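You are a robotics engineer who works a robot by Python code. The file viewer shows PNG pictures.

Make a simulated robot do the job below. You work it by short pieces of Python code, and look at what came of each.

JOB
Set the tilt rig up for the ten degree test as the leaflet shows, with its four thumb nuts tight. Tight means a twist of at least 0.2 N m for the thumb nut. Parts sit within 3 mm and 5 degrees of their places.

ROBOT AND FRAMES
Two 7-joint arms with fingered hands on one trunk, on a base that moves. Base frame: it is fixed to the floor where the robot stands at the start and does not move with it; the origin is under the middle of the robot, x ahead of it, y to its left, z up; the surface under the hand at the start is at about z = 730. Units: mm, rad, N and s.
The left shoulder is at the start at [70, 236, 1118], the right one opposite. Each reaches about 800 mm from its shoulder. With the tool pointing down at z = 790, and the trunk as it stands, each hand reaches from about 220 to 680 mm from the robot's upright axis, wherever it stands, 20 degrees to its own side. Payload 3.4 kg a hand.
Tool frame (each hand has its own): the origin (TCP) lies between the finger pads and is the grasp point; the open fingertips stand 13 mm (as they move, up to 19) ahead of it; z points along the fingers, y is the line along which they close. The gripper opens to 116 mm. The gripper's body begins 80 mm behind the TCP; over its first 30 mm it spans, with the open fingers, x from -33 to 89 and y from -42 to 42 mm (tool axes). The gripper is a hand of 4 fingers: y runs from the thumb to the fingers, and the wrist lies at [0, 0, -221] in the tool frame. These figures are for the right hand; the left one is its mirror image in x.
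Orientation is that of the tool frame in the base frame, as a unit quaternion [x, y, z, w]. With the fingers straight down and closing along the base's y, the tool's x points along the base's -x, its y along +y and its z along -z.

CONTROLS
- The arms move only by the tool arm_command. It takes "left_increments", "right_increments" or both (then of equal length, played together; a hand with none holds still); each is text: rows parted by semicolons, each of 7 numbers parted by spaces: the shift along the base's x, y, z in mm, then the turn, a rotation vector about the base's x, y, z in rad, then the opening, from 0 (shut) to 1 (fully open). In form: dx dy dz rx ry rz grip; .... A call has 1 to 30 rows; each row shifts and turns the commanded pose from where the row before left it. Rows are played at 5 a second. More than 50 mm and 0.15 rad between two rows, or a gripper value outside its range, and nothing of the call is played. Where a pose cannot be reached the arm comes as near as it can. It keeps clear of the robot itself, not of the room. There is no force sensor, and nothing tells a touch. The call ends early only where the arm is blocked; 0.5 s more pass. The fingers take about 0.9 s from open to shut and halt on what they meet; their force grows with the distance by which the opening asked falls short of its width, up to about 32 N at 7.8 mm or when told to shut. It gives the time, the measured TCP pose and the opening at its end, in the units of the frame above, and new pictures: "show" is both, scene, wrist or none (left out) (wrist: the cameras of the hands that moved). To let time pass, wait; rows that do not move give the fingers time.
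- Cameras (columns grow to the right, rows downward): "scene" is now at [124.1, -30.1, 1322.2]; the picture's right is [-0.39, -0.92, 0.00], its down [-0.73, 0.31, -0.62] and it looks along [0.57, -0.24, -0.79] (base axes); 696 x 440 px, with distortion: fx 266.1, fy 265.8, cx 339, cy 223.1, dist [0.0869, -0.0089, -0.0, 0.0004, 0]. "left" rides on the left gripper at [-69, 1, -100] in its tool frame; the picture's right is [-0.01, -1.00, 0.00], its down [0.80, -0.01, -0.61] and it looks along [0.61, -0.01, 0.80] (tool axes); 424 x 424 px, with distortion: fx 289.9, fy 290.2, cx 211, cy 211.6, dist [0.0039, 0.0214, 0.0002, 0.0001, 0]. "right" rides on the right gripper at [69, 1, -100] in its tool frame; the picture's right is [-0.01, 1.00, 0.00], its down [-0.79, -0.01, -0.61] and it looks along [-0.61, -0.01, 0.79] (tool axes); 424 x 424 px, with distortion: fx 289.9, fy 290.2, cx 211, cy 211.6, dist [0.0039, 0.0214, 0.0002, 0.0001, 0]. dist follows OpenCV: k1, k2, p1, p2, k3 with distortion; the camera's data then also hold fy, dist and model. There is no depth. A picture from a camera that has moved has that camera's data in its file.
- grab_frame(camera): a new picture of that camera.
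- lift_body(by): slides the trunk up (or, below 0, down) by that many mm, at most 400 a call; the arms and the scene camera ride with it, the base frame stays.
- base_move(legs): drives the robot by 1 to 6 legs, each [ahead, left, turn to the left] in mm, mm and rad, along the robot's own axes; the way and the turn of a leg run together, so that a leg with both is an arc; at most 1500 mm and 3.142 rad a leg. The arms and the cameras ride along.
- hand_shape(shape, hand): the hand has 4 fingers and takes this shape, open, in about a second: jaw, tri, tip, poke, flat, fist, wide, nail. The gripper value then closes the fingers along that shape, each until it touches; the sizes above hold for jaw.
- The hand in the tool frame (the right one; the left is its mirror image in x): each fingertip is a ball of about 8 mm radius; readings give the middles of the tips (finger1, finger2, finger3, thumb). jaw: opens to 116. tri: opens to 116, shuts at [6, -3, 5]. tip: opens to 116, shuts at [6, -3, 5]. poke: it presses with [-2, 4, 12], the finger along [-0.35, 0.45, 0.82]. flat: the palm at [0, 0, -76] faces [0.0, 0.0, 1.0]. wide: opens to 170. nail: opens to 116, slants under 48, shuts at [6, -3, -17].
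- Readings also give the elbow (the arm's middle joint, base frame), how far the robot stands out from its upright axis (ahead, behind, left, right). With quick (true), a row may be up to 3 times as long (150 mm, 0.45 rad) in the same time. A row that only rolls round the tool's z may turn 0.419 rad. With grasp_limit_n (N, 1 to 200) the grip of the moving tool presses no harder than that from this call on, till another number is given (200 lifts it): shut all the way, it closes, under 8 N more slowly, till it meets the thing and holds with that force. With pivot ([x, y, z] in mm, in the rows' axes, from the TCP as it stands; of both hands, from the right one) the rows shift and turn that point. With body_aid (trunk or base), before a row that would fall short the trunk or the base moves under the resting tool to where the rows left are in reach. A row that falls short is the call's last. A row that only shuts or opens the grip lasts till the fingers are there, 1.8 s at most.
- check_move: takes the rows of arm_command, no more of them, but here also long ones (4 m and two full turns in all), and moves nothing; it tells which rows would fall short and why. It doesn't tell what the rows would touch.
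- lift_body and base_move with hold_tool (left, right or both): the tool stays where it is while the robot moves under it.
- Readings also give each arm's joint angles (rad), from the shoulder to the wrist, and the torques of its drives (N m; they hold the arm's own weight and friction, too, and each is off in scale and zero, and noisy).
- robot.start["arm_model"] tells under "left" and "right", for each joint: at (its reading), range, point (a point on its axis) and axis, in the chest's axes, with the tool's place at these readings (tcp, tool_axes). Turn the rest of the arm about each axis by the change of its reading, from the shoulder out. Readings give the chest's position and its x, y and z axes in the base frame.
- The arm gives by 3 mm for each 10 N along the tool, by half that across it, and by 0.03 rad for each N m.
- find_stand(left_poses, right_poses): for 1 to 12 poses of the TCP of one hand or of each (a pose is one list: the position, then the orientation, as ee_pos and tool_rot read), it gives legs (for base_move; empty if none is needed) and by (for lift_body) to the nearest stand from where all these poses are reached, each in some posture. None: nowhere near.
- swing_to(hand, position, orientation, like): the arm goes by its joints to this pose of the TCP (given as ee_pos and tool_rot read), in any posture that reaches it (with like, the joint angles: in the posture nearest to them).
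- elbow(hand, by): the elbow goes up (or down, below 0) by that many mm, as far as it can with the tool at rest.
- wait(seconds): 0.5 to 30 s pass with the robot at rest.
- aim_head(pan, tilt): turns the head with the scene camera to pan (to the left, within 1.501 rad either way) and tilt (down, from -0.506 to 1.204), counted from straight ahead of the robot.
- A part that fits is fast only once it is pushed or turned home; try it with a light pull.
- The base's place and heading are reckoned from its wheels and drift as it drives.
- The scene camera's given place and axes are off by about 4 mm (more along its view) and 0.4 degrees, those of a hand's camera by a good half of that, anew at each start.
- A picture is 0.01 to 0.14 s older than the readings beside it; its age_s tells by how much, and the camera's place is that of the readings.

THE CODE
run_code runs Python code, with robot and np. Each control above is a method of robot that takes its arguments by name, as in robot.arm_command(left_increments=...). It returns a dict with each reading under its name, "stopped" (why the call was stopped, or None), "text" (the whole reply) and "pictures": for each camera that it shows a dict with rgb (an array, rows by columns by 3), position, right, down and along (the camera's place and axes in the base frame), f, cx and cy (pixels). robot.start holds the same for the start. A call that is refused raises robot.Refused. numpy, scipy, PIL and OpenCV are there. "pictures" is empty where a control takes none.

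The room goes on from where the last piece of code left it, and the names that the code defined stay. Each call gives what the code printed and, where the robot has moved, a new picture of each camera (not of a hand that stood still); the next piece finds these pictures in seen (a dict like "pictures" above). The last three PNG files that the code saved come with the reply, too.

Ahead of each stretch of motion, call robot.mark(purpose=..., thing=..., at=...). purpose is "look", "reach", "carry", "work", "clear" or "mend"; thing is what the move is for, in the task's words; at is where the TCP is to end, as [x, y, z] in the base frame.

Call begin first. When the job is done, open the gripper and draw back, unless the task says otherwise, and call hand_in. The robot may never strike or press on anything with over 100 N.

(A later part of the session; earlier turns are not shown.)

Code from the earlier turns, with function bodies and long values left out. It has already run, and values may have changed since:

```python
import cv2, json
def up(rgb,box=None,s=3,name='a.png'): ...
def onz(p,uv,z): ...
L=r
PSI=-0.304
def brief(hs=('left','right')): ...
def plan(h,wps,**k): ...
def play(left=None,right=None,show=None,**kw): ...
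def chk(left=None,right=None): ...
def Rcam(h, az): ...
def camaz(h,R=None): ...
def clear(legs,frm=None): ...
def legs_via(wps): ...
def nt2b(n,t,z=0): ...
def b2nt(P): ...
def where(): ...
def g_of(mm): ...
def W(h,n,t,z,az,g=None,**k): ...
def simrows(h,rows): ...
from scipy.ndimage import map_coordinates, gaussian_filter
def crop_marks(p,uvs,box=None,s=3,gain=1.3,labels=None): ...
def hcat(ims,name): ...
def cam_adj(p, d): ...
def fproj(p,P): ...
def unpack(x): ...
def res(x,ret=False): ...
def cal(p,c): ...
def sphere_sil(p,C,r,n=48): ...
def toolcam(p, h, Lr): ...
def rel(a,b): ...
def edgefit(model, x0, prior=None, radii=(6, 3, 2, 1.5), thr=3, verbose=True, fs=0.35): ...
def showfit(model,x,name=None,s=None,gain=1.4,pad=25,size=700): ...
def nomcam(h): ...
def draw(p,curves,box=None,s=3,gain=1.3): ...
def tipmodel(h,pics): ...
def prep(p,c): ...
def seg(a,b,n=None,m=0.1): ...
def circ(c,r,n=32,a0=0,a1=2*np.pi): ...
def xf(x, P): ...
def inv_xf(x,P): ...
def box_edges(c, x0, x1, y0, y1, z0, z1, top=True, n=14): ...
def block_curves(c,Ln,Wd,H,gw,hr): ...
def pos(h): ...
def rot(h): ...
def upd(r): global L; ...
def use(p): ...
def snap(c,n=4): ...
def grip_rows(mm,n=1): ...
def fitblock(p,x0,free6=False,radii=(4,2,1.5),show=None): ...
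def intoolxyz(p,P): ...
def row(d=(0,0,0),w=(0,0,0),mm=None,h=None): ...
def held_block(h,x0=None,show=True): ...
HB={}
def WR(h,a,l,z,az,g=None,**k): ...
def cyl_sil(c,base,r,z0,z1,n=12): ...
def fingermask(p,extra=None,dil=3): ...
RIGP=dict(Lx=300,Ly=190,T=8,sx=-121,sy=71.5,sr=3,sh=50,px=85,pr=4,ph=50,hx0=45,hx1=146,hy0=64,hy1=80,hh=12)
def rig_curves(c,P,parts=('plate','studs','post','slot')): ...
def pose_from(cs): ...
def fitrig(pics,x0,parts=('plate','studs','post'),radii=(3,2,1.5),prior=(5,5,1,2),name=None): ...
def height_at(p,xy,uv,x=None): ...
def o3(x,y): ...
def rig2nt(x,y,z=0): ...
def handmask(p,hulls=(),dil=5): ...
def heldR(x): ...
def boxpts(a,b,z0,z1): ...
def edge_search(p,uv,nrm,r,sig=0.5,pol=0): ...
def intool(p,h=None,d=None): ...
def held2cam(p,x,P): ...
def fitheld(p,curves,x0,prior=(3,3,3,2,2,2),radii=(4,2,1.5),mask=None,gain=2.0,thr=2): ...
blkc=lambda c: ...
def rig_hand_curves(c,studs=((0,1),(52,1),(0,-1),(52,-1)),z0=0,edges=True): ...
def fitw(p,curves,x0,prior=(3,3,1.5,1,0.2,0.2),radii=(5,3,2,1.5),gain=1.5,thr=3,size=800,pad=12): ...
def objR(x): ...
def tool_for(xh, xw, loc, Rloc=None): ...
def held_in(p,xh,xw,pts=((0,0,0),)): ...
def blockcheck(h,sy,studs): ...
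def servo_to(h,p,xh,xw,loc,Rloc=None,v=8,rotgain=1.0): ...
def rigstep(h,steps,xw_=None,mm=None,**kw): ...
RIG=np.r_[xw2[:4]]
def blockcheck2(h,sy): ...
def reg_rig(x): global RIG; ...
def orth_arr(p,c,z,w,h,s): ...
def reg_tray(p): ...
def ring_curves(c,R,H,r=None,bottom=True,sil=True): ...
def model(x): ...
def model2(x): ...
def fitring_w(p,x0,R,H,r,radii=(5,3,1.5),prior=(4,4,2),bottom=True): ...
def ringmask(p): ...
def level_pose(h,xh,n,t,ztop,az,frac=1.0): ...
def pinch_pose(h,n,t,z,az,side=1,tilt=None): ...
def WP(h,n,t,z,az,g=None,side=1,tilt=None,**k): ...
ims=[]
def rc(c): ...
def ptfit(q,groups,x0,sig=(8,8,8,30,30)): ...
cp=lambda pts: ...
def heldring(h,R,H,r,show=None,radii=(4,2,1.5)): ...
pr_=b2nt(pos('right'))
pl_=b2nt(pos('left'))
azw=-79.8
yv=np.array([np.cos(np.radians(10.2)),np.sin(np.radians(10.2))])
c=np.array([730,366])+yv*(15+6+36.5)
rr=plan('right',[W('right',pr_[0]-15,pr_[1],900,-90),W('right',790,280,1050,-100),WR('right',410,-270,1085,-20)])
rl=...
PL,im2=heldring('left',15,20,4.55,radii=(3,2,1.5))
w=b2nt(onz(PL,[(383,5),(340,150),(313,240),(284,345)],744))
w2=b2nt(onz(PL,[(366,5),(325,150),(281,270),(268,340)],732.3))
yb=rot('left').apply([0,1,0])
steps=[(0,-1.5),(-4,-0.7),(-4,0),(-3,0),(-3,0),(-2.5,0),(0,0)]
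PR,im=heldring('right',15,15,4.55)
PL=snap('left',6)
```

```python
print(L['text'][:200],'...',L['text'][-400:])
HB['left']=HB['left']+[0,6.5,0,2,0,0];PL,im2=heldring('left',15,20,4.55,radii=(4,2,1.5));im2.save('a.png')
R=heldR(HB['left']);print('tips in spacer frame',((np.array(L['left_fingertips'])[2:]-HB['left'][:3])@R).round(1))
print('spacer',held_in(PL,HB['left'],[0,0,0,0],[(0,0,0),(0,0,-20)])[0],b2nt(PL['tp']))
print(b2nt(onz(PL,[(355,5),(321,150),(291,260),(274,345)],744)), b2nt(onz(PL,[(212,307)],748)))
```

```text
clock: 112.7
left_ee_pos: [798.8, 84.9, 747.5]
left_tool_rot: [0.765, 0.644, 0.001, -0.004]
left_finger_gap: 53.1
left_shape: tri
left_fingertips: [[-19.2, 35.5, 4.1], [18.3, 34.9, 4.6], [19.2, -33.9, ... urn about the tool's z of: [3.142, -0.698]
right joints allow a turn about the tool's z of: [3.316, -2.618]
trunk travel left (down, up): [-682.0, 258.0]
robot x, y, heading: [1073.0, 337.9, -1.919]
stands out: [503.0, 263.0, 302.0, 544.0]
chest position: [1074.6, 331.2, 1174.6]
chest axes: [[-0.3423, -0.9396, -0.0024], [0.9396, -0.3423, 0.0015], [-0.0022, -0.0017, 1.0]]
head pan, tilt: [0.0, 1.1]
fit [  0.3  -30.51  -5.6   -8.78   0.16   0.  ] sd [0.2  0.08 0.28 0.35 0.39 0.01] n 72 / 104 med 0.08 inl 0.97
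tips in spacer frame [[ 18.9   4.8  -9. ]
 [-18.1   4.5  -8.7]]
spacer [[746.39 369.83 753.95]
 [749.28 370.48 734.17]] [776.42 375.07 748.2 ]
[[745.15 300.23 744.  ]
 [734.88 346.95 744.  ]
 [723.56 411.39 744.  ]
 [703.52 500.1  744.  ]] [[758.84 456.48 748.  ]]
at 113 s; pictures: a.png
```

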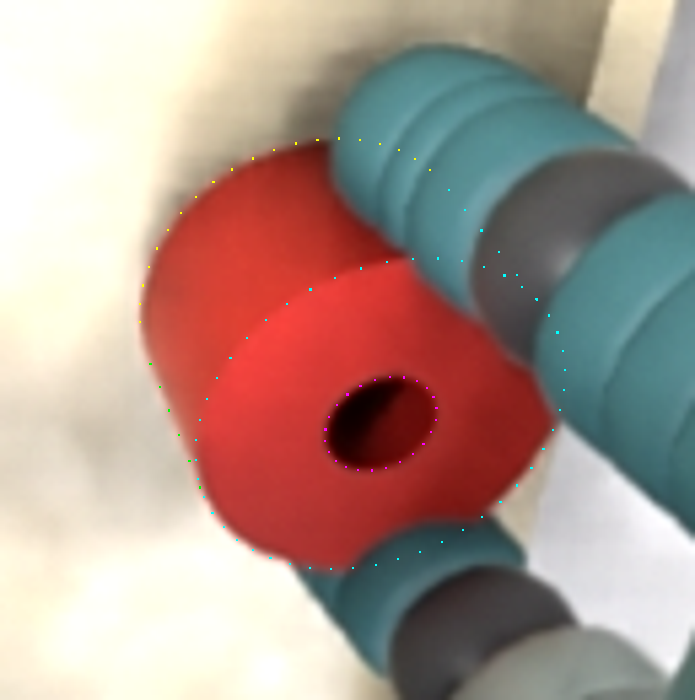

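```python
steps=[(-2.5,-0.8),(-2.5,-0.7),(-2,0),(0,0),(0,0)]
r=play(left=[row(yb*a+[0,0,b],h='left') for a,b in steps]);brief(['left']);print(L['left_fingertips'],L['right_fingertips'])
HB['left']=HB['left']+[0,3,0,0,0,0];PL,im2=heldring('left',15,20,4.55,radii=(5,3,2,1.5))
R=heldR(HB['left']);print('tips in spacer frame',((np.array(L['left_fingertips'])[2:]-HB['left'][:3])@R).round(1))
print('spacer',held_in(PL,HB['left'],[0,0,0,0],[(0,0,0),(0,0,-20)])[0],b2nt(PL['tp']))
PR,im=heldring('right',15,15,4.55);hcat([im2,im],'a.png')
```

```text
t 113.7 stopped None base [1073.0, 337.9, -1.919] chest z 1174.6 head [0.0, 1.1]
  left [797.9  84.8 748.4] z [-0.    0.01 -1.  ] y [ 0.99 -0.17 -0.01] gap 52.4 tri q [1.063, -0.347, -1.759, 1.07, -1.993, 1.34, 0.119] tau [6.58, -6.55, 3.79, 3.4, 0.31, -0.92, 0.18] elb [1089.1, 27.3, 1050.7]
[[-19.2, 35.5, 4.1], [18.3, 34.9, 4.6], [18.8, -33.1, 3.8], [-18.2, -32.6, 3.6]] [[19.3, 19.2, 5.7], [-19.0, 13.3, 3.0], [-18.8, -13.4, 3.1], [18.0, -20.0, 3.5]]
fit [  0.3  -29.92  -5.68 -10.32   0.05   0.  ] sd [0.19 0.08 0.27 0.35 0.39 0.01] n 71 / 104 med 0.07 inl 0.96
tips in spacer frame [[ 18.5   4.8  -8.8]
 [-18.5   4.3  -8.6]]
spacer [[747.13 370.72 754.78]
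 [750.53 371.47 735.09]] [776.56 375.89 748.95]
fit [22.56 -0.05  0.04  0.98 -1.51 -0.  ] sd [0.1  0.05 0.22 0.38 0.3  0.01] n 79 / 104 med 0.09 inl 0.95
at 114 s; pictures: scene, a.png
```

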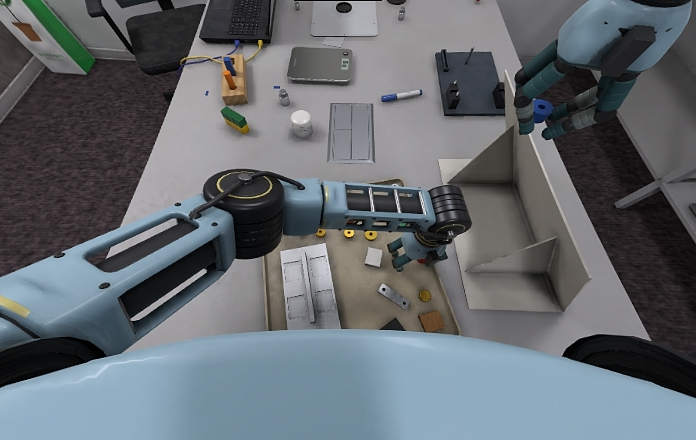

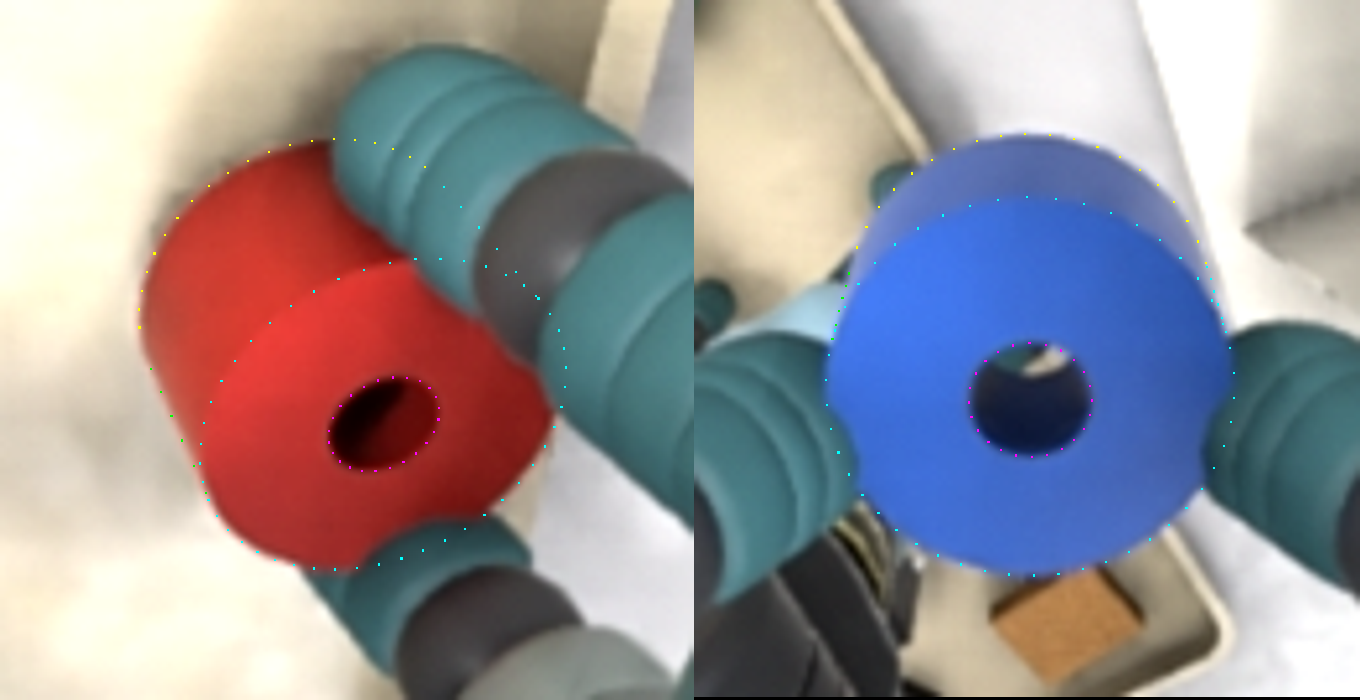

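```python
p_before=b2nt(PL['tp'])
steps=[(6,0.5),(10,0.5),(6,0)]
r=play(left=[row(yb*a+[0,0,b],h='left') for a,b in steps]);brief(['left']);print(L['left_fingertips'],L['right_fingertips'])
PL,im2=heldring('left',15,20,4.55,radii=(5,3,2,1.5))
R=heldR(HB['left']);print('tips in spacer frame',((np.array(L['left_fingertips'])[2:]-HB['left'][:3])@R).round(1))
print('spacer',held_in(PL,HB['left'],[0,0,0,0],[(0,0,0),(0,0,-20)])[0],b2nt(PL['tp']),b2nt(PL['tp'])-p_before)
PR,im=heldring('right',15,15,4.55);hcat([im2,im],'a.png')
```

```text
t 114.9 stopped None base [1073.0, 337.9, -1.919] chest z 1175.8 head [0.0, 1.1]
  left [817.7  81.8 749.7] z [-0.01  0.01 -1.  ] y [ 0.98 -0.17 -0.01] gap 55.5 tri q [1.079, -0.255, -1.766, 1.21, -2.002, 1.347, 0.166] tau [6.38, -4.61, 3.45, 2.51, 0.35, 0.07, 0.19] elb [1106.3, 9.4, 1044.7]
[[-19.2, 35.5, 4.1], [18.3, 34.9, 4.6], [19.1, -36.5, 3.9], [-19.4, -35.7, 4.7]] [[19.3, 19.2, 5.7], [-19.0, 13.5, 3.8], [-18.8, -13.4, 3.1], [18.0, -20.0, 3.5]]
fit [  0.28 -32.    -5.12  -5.01   0.24   0.  ] sd [0.19 0.08 0.27 0.34 0.39 0.01] n 71 / 104 med 0.09 inl 0.97
tips in spacer frame [[ 18.8   5.3  -8.7]
 [-19.7   4.5  -9.4]]
spacer [[765.88 373.4  754.47]
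 [767.47 373.82 734.54]] [797.38 378.89 749.17] [20.81  3.    0.23]
fit [22.61  0.1   0.06  0.79 -1.52 -0.  ] sd [0.1  0.05 0.21 0.42 0.29 0.01] n 78 / 104 med 0.09 inl 0.91
at 115 s; pictures: scene, left, a.png
```

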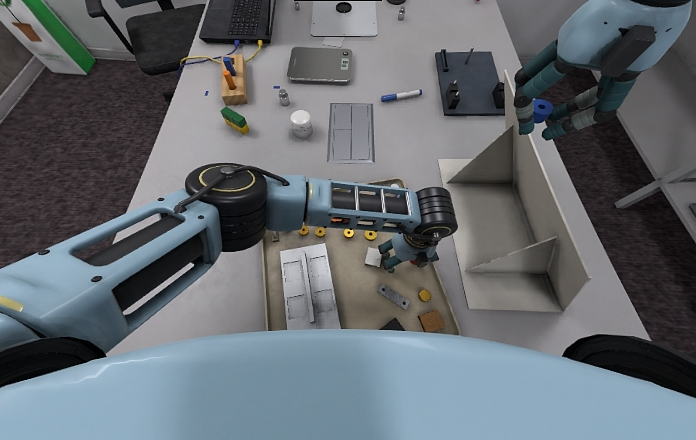

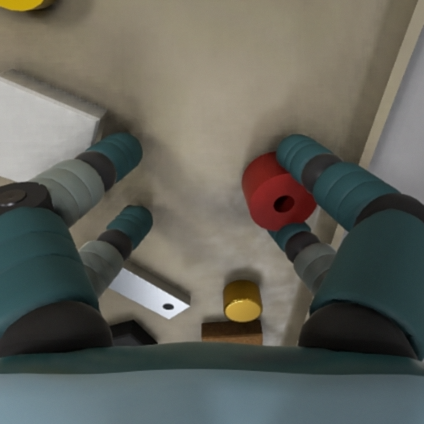

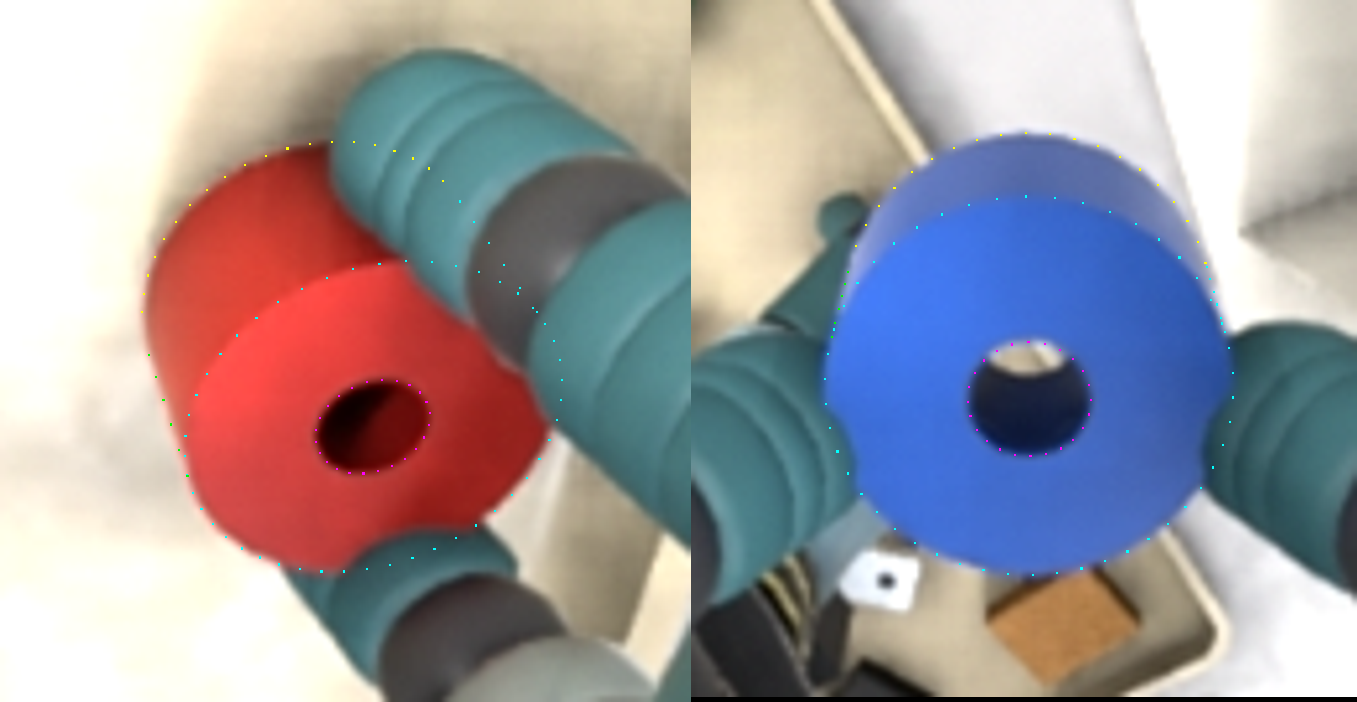

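```python
steps=[(0,-2.2),(-2,-1.5),(-3,-1.3),(-3,-1.0),(-3,-0.5),(-3,0),(0,0)]
r=play(left=[row(yb*a+[0,0,b],h='left') for a,b in steps]);brief(['left']);print(L['left_fingertips'],L['right_fingertips'])
PL=snap('left',6);print(b2nt(PL['tp']));up(np.clip(PL['rgb']*1.5,0,255).astype(np.uint8),(150,90,380,280),4.5,'a.png')
```

```text
t 116.9 stopped None base [1073.0, 337.9, -1.919] chest z 1174.5 head [0.0, 1.1]
  left [805.6  83.1 745. ] z [ 0.  0. -1.] y [ 0.99 -0.17  0.  ] gap 55.3 tri q [1.063, -0.321, -1.768, 1.101, -1.995, 1.34, 0.127] tau [4.55, -4.42, 1.49, 2.51, 0.44, -0.69, 0.22] elb [1090.1, 23.2, 1047.3]
[[-18.9, 38.3, 3.7], [19.4, 37.4, 4.2], [19.1, -36.5, 3.9], [-18.5, -35.2, 4.9]] [[19.3, 19.8, 4.2], [-19.1, 14.6, 4.0], [-19.1, -15.7, 3.8], [18.4, -20.5, 5.6]]
[784.18 376.13 744.85]
at 117 s; pictures: scene, left, a.png
```

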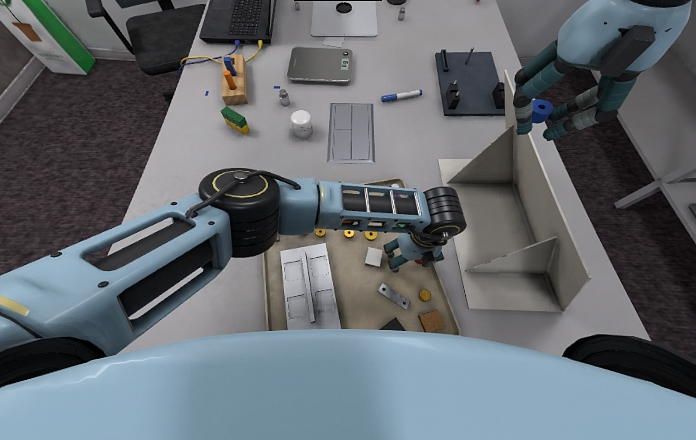

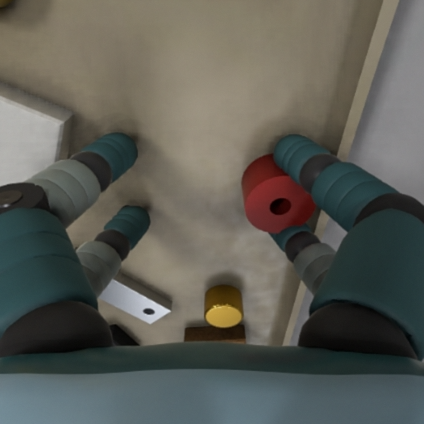

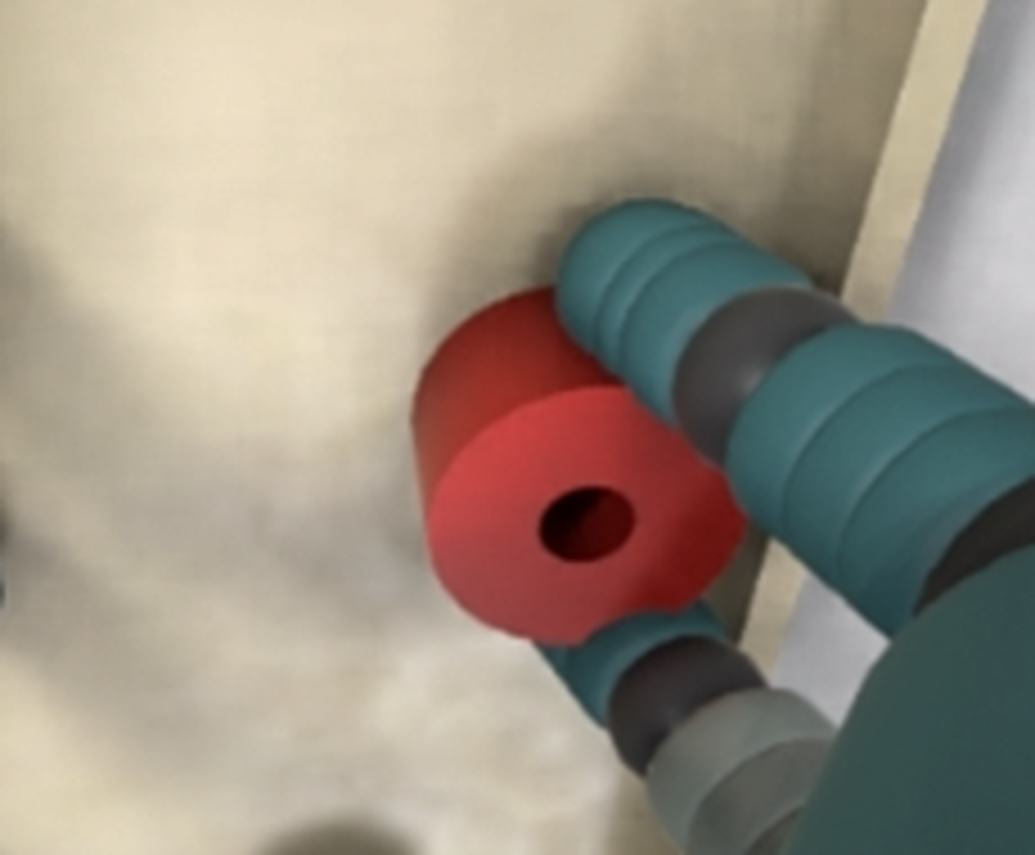

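```python
HB['left']=HB['left']+[0,1.5,-2,5,0,0]
robot.mark(purpose="carry",thing="the red and blue spacers",at=list(nt2b(507,-352,760)))
use(PL);pl_=b2nt(pos('left'))
rl=plan('left',[W('left',pl_[0]+6,pl_[1],790,azw,v=15),W('left',900,350,900,-75),WR('left',400,200,1080,20)]);o=simrows('left',rl)
r=play(left=rl);print(L['left_fingertips'],L['right_fingertips'])
PL,im2=heldring('left',15,20,4.55,radii=(5,3,2,1.5));PR,im=heldring('right',15,15,4.55);hcat([im2,im],'a.png')
R=heldR(HB['left']);print('tips in spacer frame',((np.array(L['left_fingertips'])[2:]-HB['left'][:3])@R).round(1))
```

```text
left rows 16 err 0.0/0.000 clr 113 q [ 1.55  0.94 -1.14  2.03 -1.38  1.95 -0.09] elb [1389.  455. 1184.]
[[-18.7, 36.4, 4.0], [19.5, 36.0, 4.3], [19.1, -36.5, 3.9], [-19.1, -36.8, 4.1]] [[19.2, 20.6, 5.9], [-18.6, 16.3, 4.2], [-19.1, -15.7, 3.8], [17.8, -20.0, 3.8]]
fit [  0.18 -30.29  -5.24   5.43   0.48   0.  ] sd [0.23 0.11 0.32 0.51 0.51 0.01] n 46 / 104 med 0.05 inl 0.98
fit [23.48  0.16  0.31  0.63 -2.98 -0.  ] sd [0.09 0.04 0.2  0.36 0.27 0.01] n 90 / 104 med 0.1 inl 0.92
tips in spacer frame [[ 18.8   5.3  -9.8]
 [-19.4   5.6  -9.8]]
at 121 s; pictures: scene, left, a.png
```

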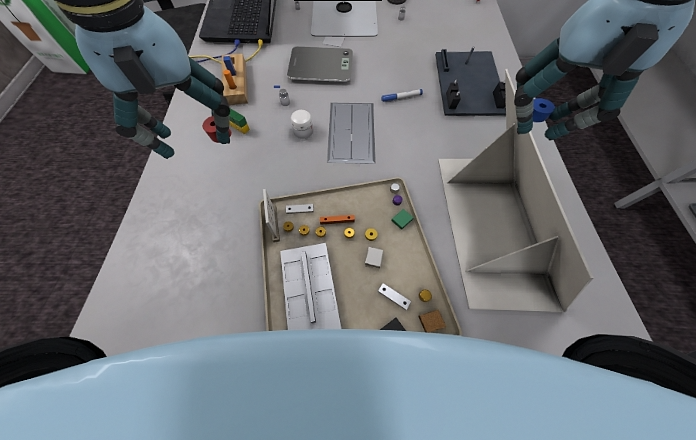

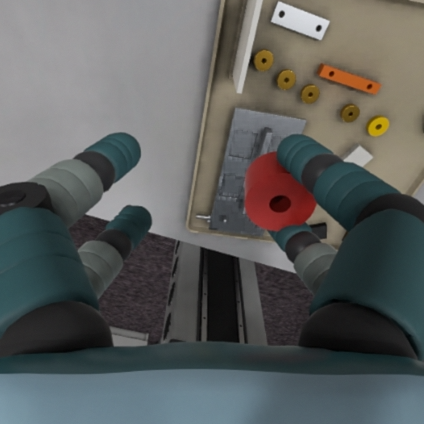

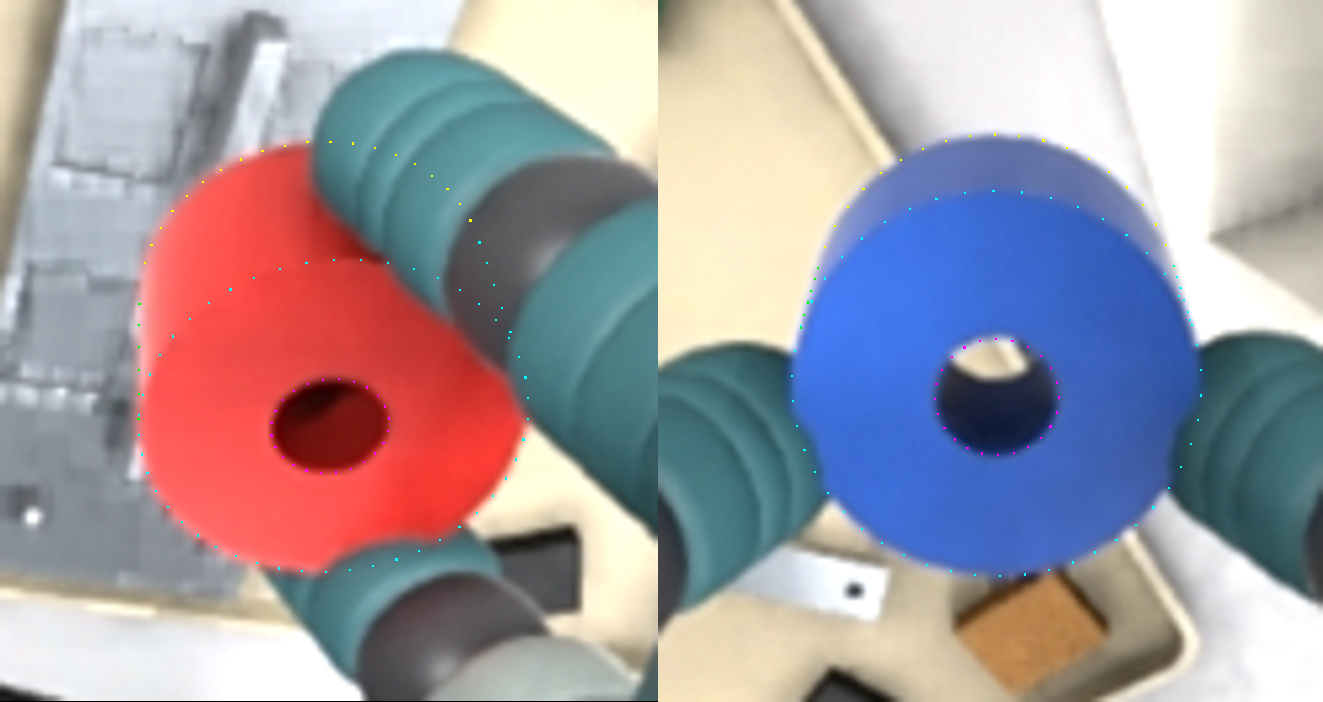

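```python
robot.mark(purpose="mend",thing="the blue spacer",at=list(nt2b(857,250,747)))
use(PR)
p1,R1=level_pose('right',HB['right'],860,232,900,-90,0.6);p2,R2=level_pose('right',HB['right'],860,232,760,-90,0.6);p3,R3=level_pose('right',HB['right'],860,232,748,-90,0.6)
rr=plan('right',[W('right',790,280,1050,-100),dict(p=p1,R=R1),dict(p=p2,R=R2,v=35),dict(p=p3,R=R3,v=8)]);o=simrows('right',rr)
r=play(right=rr)
PR,im=heldring('right',15,15,4.55);P=held_in(PR,HB['right'],[0,0,0,0],[(0,0,0)])[0][0];print(P)
r=play(right=[row((0,0,min(0,747.5-P[2])),h='right'),row(mm=40),row(mm=40),row(mm=40),row(mm=40)]);print(L['right_fingertips'])
PR=snap('right',4);PR['mask']=fingermask(PR,dil=2)
xb,im=fitring_w(PR,[P[0],P[1],747.3],15,15,4.55);print('blue in tool',intoolxyz(PR,nt2b(*xb)));im.save('a.png')
```

```text
right rows 14 err 0.0/0.000 clr 52 q [ 1.37  0.43 -1.96  1.55 -1.8   1.09 -0.35] elb [ 621.  384. 1112.]
fit [24.56  0.1   1.19  0.49 -5.12 -0.  ] sd [0.08 0.04 0.2  0.47 0.31 0.01] n 89 / 104 med 0.09 inl 0.92
[859.41 233.81 750.36]
[[18.6, 28.2, 5.1], [-18.5, 27.7, 5.4], [-18.8, -28.4, 5.0], [17.6, -29.2, 4.4]]
fit [858.21 234.6  746.81] sd [0.03 0.07 0.17] n 103 / 104 med 0.08 inl 0.93
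blue in tool [24.81 -0.11  0.71]
at 127 s; pictures: scene, right, a.png
```

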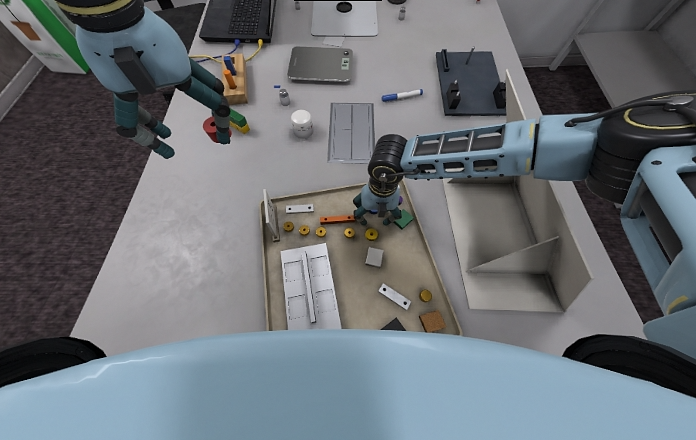

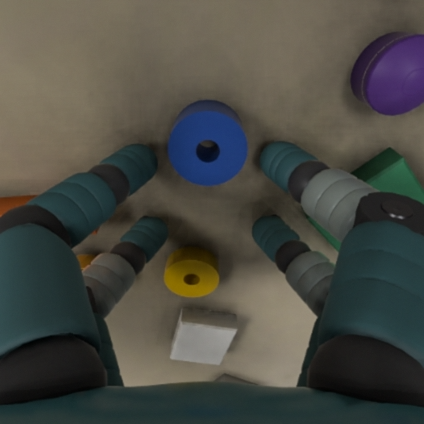

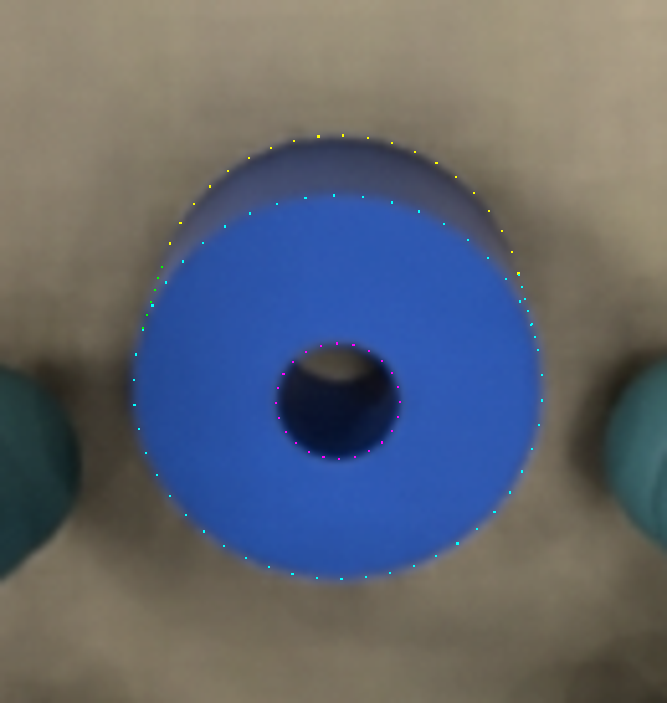

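```python
def shift_to(h,p,X,target,az=None,mm=None,v=6):
    # move so that world point X lies at tool coords target, tool upright
    use(p);R=Rcam(h,camaz(h) if az is None else np.radians(az)+PSI)
    return plan(h,[dict(p=np.array(X)-R.apply(target),R=R,g=None if mm is None else g_of(mm),v=v)])
r=play(right=shift_to('right',PR,nt2b(*xb),[17.6,0,-1.0]))
PR=snap('right',4);PR['mask']=fingermask(PR,dil=2)
xb,im=fitring_w(PR,xb,15,15,4.55);d=intoolxyz(PR,nt2b(*xb));print('blue in tool',d,L['right_fingertips'])
c_=rot('right').apply([d[0]-17.6,d[1],0]) if abs(d[0]-17.6)>0.5 else np.zeros(3)
r=play(right=[row(c_,h='right'),row(mm=0)],grasp_limit_n=5);print(L['right_finger_gap'],L['right_fingertips'])
HB['right']=np.r_[17.6,0,-1,0,0,0];PR,im=heldring('right',15,15,4.55)
r=play(right=[row((0,0,dz),h='right') for dz in(5,8,12,16,16,10)]);print(L['right_finger_gap'],L['right_fingertips'])
PR,im=heldring('right',15,15,4.55);im.save('a.png')
```

```text
fit [858.56 235.44 746.48] sd [0.03 0.08 0.17] n 102 / 104 med 0.06 inl 0.96
blue in tool [17.11  0.19 -0.68] [[18.6, 28.2, 5.1], [-18.5, 27.7, 5.4], [-18.8, -28.4, 5.0], [17.6, -29.2, 4.4]]
18.7 [[19.0, 22.3, 5.8], [-19.0, 19.4, 5.2], [-19.2, -17.8, 5.5], [17.6, -20.0, 6.0]]
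fit [16.91  0.98 -0.01  0.02 -0.51 -0.  ] sd [0.1  0.04 0.2  0.38 0.27 0.01] n 82 / 104 med 0.07 inl 1.0
15.9 [[19.3, 21.2, 5.9], [-19.0, 8.5, 3.6], [-19.5, -4.6, 4.8], [17.5, -19.8, 4.2]]
fit [16.63  0.95 -1.08  0.91 -0.6   0.  ] sd [0.1  0.04 0.19 0.36 0.28 0.01] n 85 / 104 med 0.07 inl 0.98
at 130 s; pictures: scene, right, a.png
```

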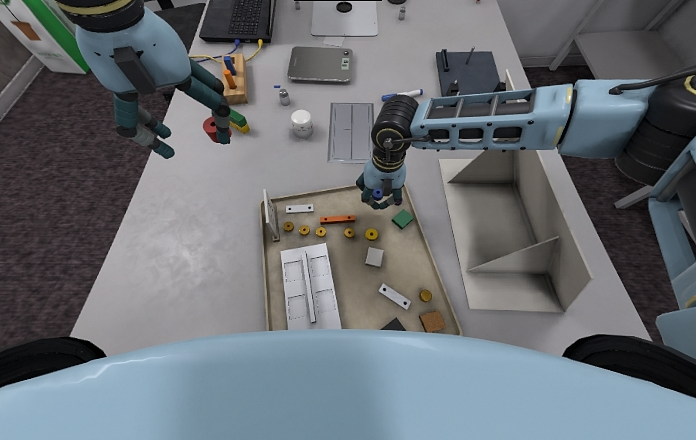

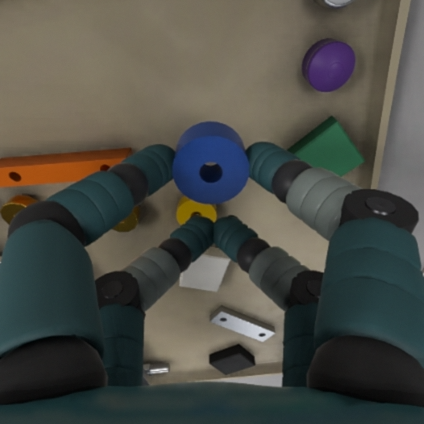

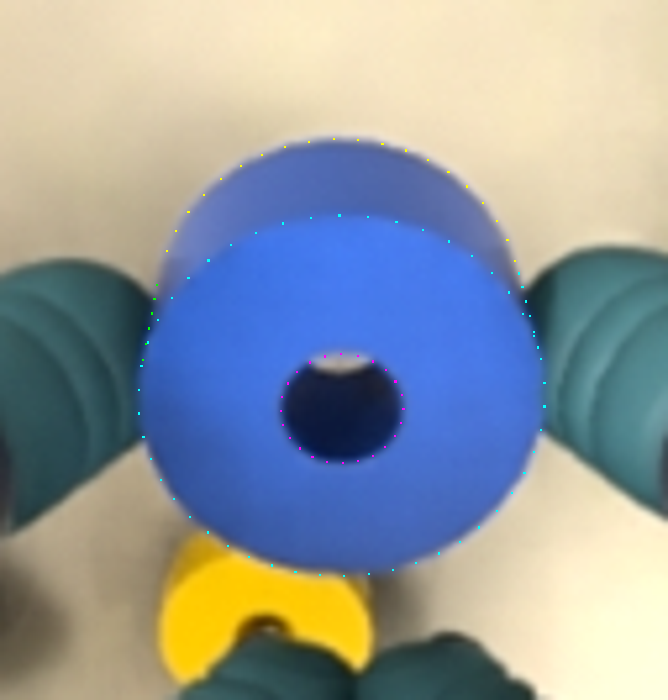

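```python
robot.mark(purpose="carry",thing="the red and blue spacers",at=list(nt2b(507,-352,760)))
rr=plan('right',[W('right',800,280,1045,-100),WR('right',400,-200,1080,-20)]);o=simrows('right',rr)
r=play(right=rr)
PR,im=heldring('right',15,15,4.55)
legs=legs_via([(320,780,-78),(110,-330,0)]);print(clear(legs))
r=upd(robot.base_move(legs=legs[:1]))
PR,im=heldring('right',15,15,4.55);PL,im2=heldring('left',15,20,4.55);print(L['right_fingertips'],L['left_fingertips'],L['clock'])
if abs(HB['right'][0]-18.4)<5:
    r=upd(robot.base_move(legs=legs_via([(110,-330,0)])))
    PR,im=heldring('right',15,15,4.55);PL,im2=heldring('left',15,20,4.55);print(L['right_fingertips'],L['left_fingertips'],L['clock'],where())
hcat([im2,im],'a.png')
```

```text
right rows 9 err 0.0/0.000 clr 86 q [ 1.98  0.98 -1.61  2.03 -1.23  1.74 -0.16] elb [ 500.  474. 1242.]
fit [16.39  1.17 -1.53  1.2  -0.73  0.  ] sd [0.11 0.05 0.21 0.37 0.3  0.01] n 77 / 104 med 0.08 inl 0.97
{'col': 105, 'foot': 106, 'chair': 221, 'chairarm': 217, 'chest': 63}
fit [16.55  1.51 -1.66  1.36 -0.31  0.  ] sd [0.22 0.05 0.41 0.69 0.59 0.01] n 51 / 104 med 0.06 inl 1.0
fit [  0.25 -30.25  -5.08   6.03   0.31   0.  ] sd [0.23 0.09 0.34 0.41 0.41 0.01] n 65 / 104 med 0.07 inl 0.95
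[[19.6, 22.0, 5.6], [-19.0, 8.5, 3.6], [-18.5, -5.2, 4.0], [17.8, -18.3, 3.9]] [[-18.7, 36.4, 4.0], [19.5, 36.0, 4.3], [19.1, -36.5, 3.9], [-19.1, -36.8, 4.1]] 136.5
fit [16.38  1.26 -1.15  1.4  -0.68  0.  ] sd [0.12 0.05 0.24 0.39 0.28 0.01] n 68 / 104 med 0.07 inl 0.94
fit [ -0.01 -30.18  -5.19   5.95   0.7    0.  ] sd [0.23 0.11 0.35 0.5  0.57 0.01] n 49 / 104 med 0.07 inl 1.0
[[19.7, 21.1, 4.9], [-19.0, 8.5, 3.6], [-18.5, -5.2, 4.0], [17.8, -18.3, 3.9]] [[-18.7, 36.4, 4.0], [19.5, 36.0, 4.3], [19.1, -36.5, 3.9], [-19.1, -36.8, 4.1]] 142.6 [ 111.43 -327.34    1.27]
at 143 s; pictures: scene, right, left, a.png
```

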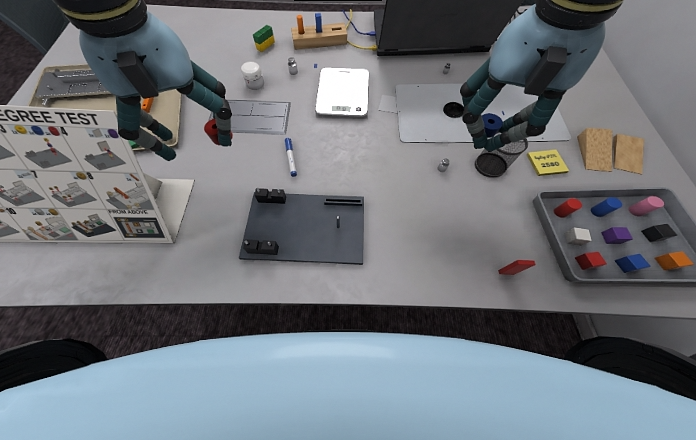

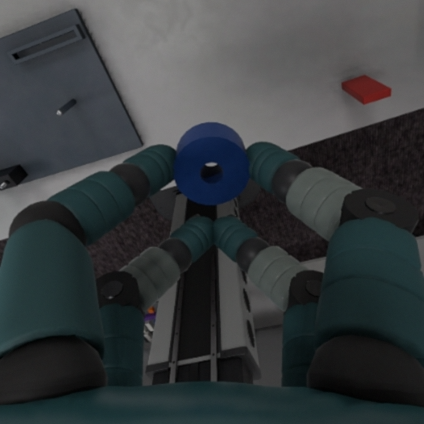

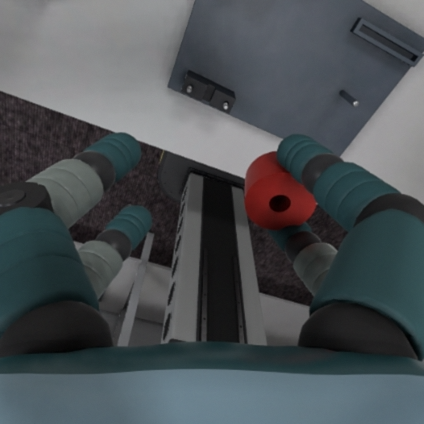

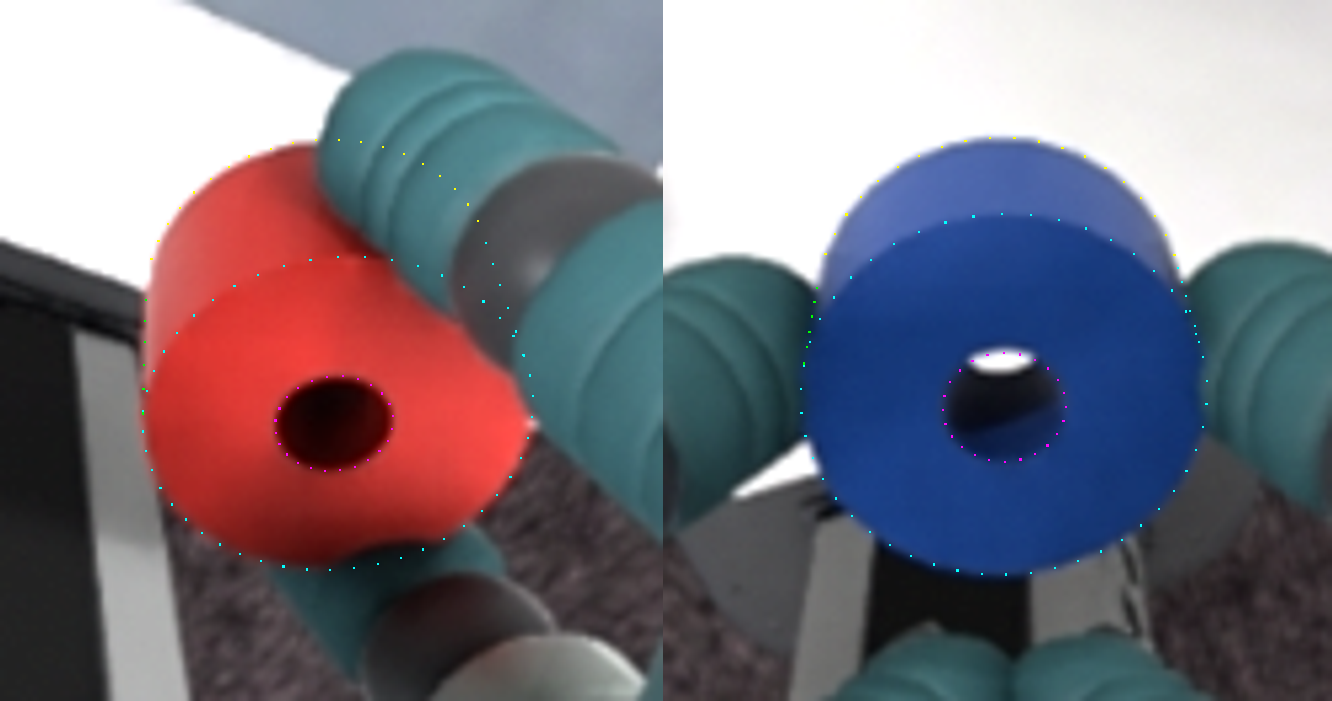

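```python
G4=snap('scene',6)
def rig_coarse(p):
    c=(520,-270);a=orth_arr(p,c,741,640,520,1.0);g=gaussian_filter(a,(1,1,0)).mean(2)
    tab=np.median(g);m=((g<tab*0.68)&(g>1)).astype(np.uint8);m=cv2.morphologyEx(m,cv2.MORPH_CLOSE,np.ones((5,5)))
    ring=np.zeros((230,340),np.float32);ring[:]=-1;ring[8:-8,8:-8]=-1;ring[20:-20,20:-20]=1;ring[45:-45,45:-45]=0
    ring[:10]=0;ring[-10:]=0;ring[:,:10]=0;ring[:,-10:]=0;best=None
    for an in np.arange(-9,9.1,0.5):
        M_=cv2.getRotationMatrix2D((320,260),an,1);s=cv2.matchTemplate(cv2.warpAffine(m.astype(np.float32),M_,(640,520)),ring,cv2.TM_CCORR);_,v,_,loc=cv2.minMaxLoc(s)
        if best is None or v>best[0]:best=(v,an,loc,M_)
    v,an,loc,M_=best;Mi=cv2.invertAffineTransform(M_);q=(np.array([[170,115],[270,115.]])+loc-.5)@Mi[:,:2].T+Mi[:,2]
    n=c[0]+260-q[:,1];t=c[1]+320-q[:,0]
    return np.array([n[0],t[0],741.3,np.degrees(np.arctan2(t[1]-t[0],n[1]-n[0]))])
def plate_edges(c):
    P=RIGP;a_,b_=P['Lx']/2,P['Ly']/2
    return [seg([-a_,b_,0],[a_,b_,0],50,0.02),seg([-a_,-b_,-P['T']],[a_,-b_,-P['T']],50,0.02)]+[seg([s*a_,-b_,0 if s*c[0]<a_ else -P['T']],[s*a_,b_,0 if s*c[0]<a_ else -P['T']],36,0.03) for s in(1,-1)]
def reg_rig_auto(p):
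    x=rig_coarse(p);x,im=fitw(p,plate_edges,x,prior=(5,5,0.3,2,0.01,0.01),radii=(3,2,1.5));reg_rig(x);print('robot',where());return im
im=reg_rig_auto(G4)
PL=snap('left',6);PR=snap('right',6)
for p in(PL,PR): p['mask']=np.zeros((424,424),bool);p['mask'][135:]=True
def slot_curves(c,P):
    x0,x1,y0,y1,hh,w=[P[k] for k in('hx0','hx1','hy0','hy1','hh','hw')]
    inner=[[x0+w,y0+w,hh],[x1-w,y0+w,hh],[x1-w,y1-w,hh],[x0+w,y1-w,hh]]
    return box_edges(c,x0,x1,y0,y1,0,hh,n=16)+[seg(inner[i],inner[(i+1)%4],16 if i%2==0 else 3) for i in range(4)]
def post_curves(c,P):
    b=np.array([P['px'],0,0]);a=np.arctan2(c[1]-b[1],c[0]-b[0])
    return cyl_sil(c,b,P['pr'],2,P['ph']-4)+[circ(b,P['pr'],8,a-1.2,a+1.2),circ(b+[0,0,P['ph']],P['pr'],10,a+np.pi-1.4,a+np.pi+1.4)]
RIGP.update(hw=4.5,hx0=46,hx1=148,hy0=64,hy1=80,hh=10,ph=50)
keys=['px','pr','ph','hx0','hx1','hy0','hy1','hh','hw']
def model(x):
    P=dict(RIGP);P.update(zip(keys,x[12:]));out=[]
    for i,p in enumerate((G4,PL,PR)):
        xx=x[4*i:4*i+4];c=inv_xf(xx,p['position']);out+=[(p,xf(xx,C)) for C in rig_hand_curves(c,())+post_curves(c,P)+(slot_curves(c,P) if i else [])]
    return out
x=edgefit(model,np.r_[RIG,RIG,RIG,[RIGP[k] for k in keys]],radii=(4,2,1.5),prior=[2,2,1,.3]*3+[2,1,5,2,2,1,1,2,1]);print(dict(zip(keys,x[12:].round(2))))
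ims=[]
for i,(p,b) in enumerate(((PL,(320,5,424,120)),(PR,(0,10,110,130)))):
    ims.append(draw(p,[it[1] for it in model(x) if it[0] is p],b,7,1.8))
hcat(ims,'a.png');xs_=x
```

```text
fit [ 530.29 -236.51  741.54  -91.74    0.      0.  ] sd [0.2  0.18 0.27 0.1  0.01 0.01] n 168 / 172 med 0.14 inl 0.95
reg PSI -0.3453 ORG [-33.41  18.81   0.  ] res [0. 0. 0.]
robot [  90.36 -354.87    0.88]
Traceback (most recent call last):
  File "code72", line 36, in <module>
    x=edgefit(model,np.r_[RIG,RIG,RIG,[RIGP[k] for k in keys]],radii=(4,2,1.5),prior=[2,2,1,.3]*3+[2,1,5,2,2,1,1,2,1]);print(dict(zip(keys,x[12:].round(2))))
  File "code23", line 43, in edgefit
    s=least_squares(f,x,diff_step=None,x_scale=np.minimum(prior,1));x=s.x
  File "code23", line 38, in f
    e=[((fproj(it[0],it[1])-u)*n).sum(1)*np.sqrt(w) for it,(u,n,w) in zip(model(x),tg)]
         ~~~~~~~~~~~~~~~~~~^~
ValueError: operands could not be broadcast together with shapes (3,2) (16,2)
at 143 s; pictures: none, as the robot has not moved
```

```python
def rect_edges(x0,x1,y0,y1,z,step=5,m=1.0):
    q=[[x0,y0,z],[x1,y0,z],[x1,y1,z],[x0,y1,z]];ns=step if isinstance(step,tuple) else None
    return [seg(q[i],q[(i+1)%4],ns[i%2],0.06 if ns[i%2]>6 else 0.25) for i in range(4)]
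def slot_curves(c,P):
    x0,x1,y0,y1,hh,w=[P[k] for k in('hx0','hx1','hy0','hy1','hh','hw')]
    return rect_edges(x0,x1,y0,y1,hh,(18,4))+rect_edges(x0+w,x1-w,y0+w,y1-w,hh,(18,3))+[seg([x0,y0,0],[x1,y0,0],16)]
x=edgefit(model,np.r_[RIG,RIG,RIG,[RIGP[k] for k in keys]],radii=(3,2,1.5),prior=[2,2,1,.3]*3+[2,1,5,2,2,1,1,2,1]);print(dict(zip(keys,x[12:].round(2))))
ims=[]
for i,(p,b) in enumerate(((PL,(320,5,424,120)),(PR,(0,10,110,130)))):
    ims.append(draw(p,[it[1] for it in model(x) if it[0] is p],b,7,1.8))
hcat(ims,'a.png');xs_=x
```

```text
fit [ 509.69 -267.02  742.17  -92.17  512.33 -267.52  742.08  -92.23  507.16 -265.82  742.09  -91.96   84.84    3.89   40.04   46.56  144.13   64.7    76.14    6.81    0.02] sd [0.43 0.17 0.53 0.13 0.08 0.12 0.25 0.05 0.19 0.43 0.61 0.1  0.22 0.08 0.58 0.28 0.33 0.09 0.1  0.49 0.08] n 587 / 830 med 0.07 inl 0.97
{'px': np.float64(84.84), 'pr': np.float64(3.89), 'ph': np.float64(40.04), 'hx0': np.float64(46.56), 'hx1': np.float64(144.13), 'hy0': np.float64(64.7), 'hy1': np.float64(76.14), 'hh': np.float64(6.81), 'hw': np.float64(0.02)}
at 143 s; pictures: a.png
```

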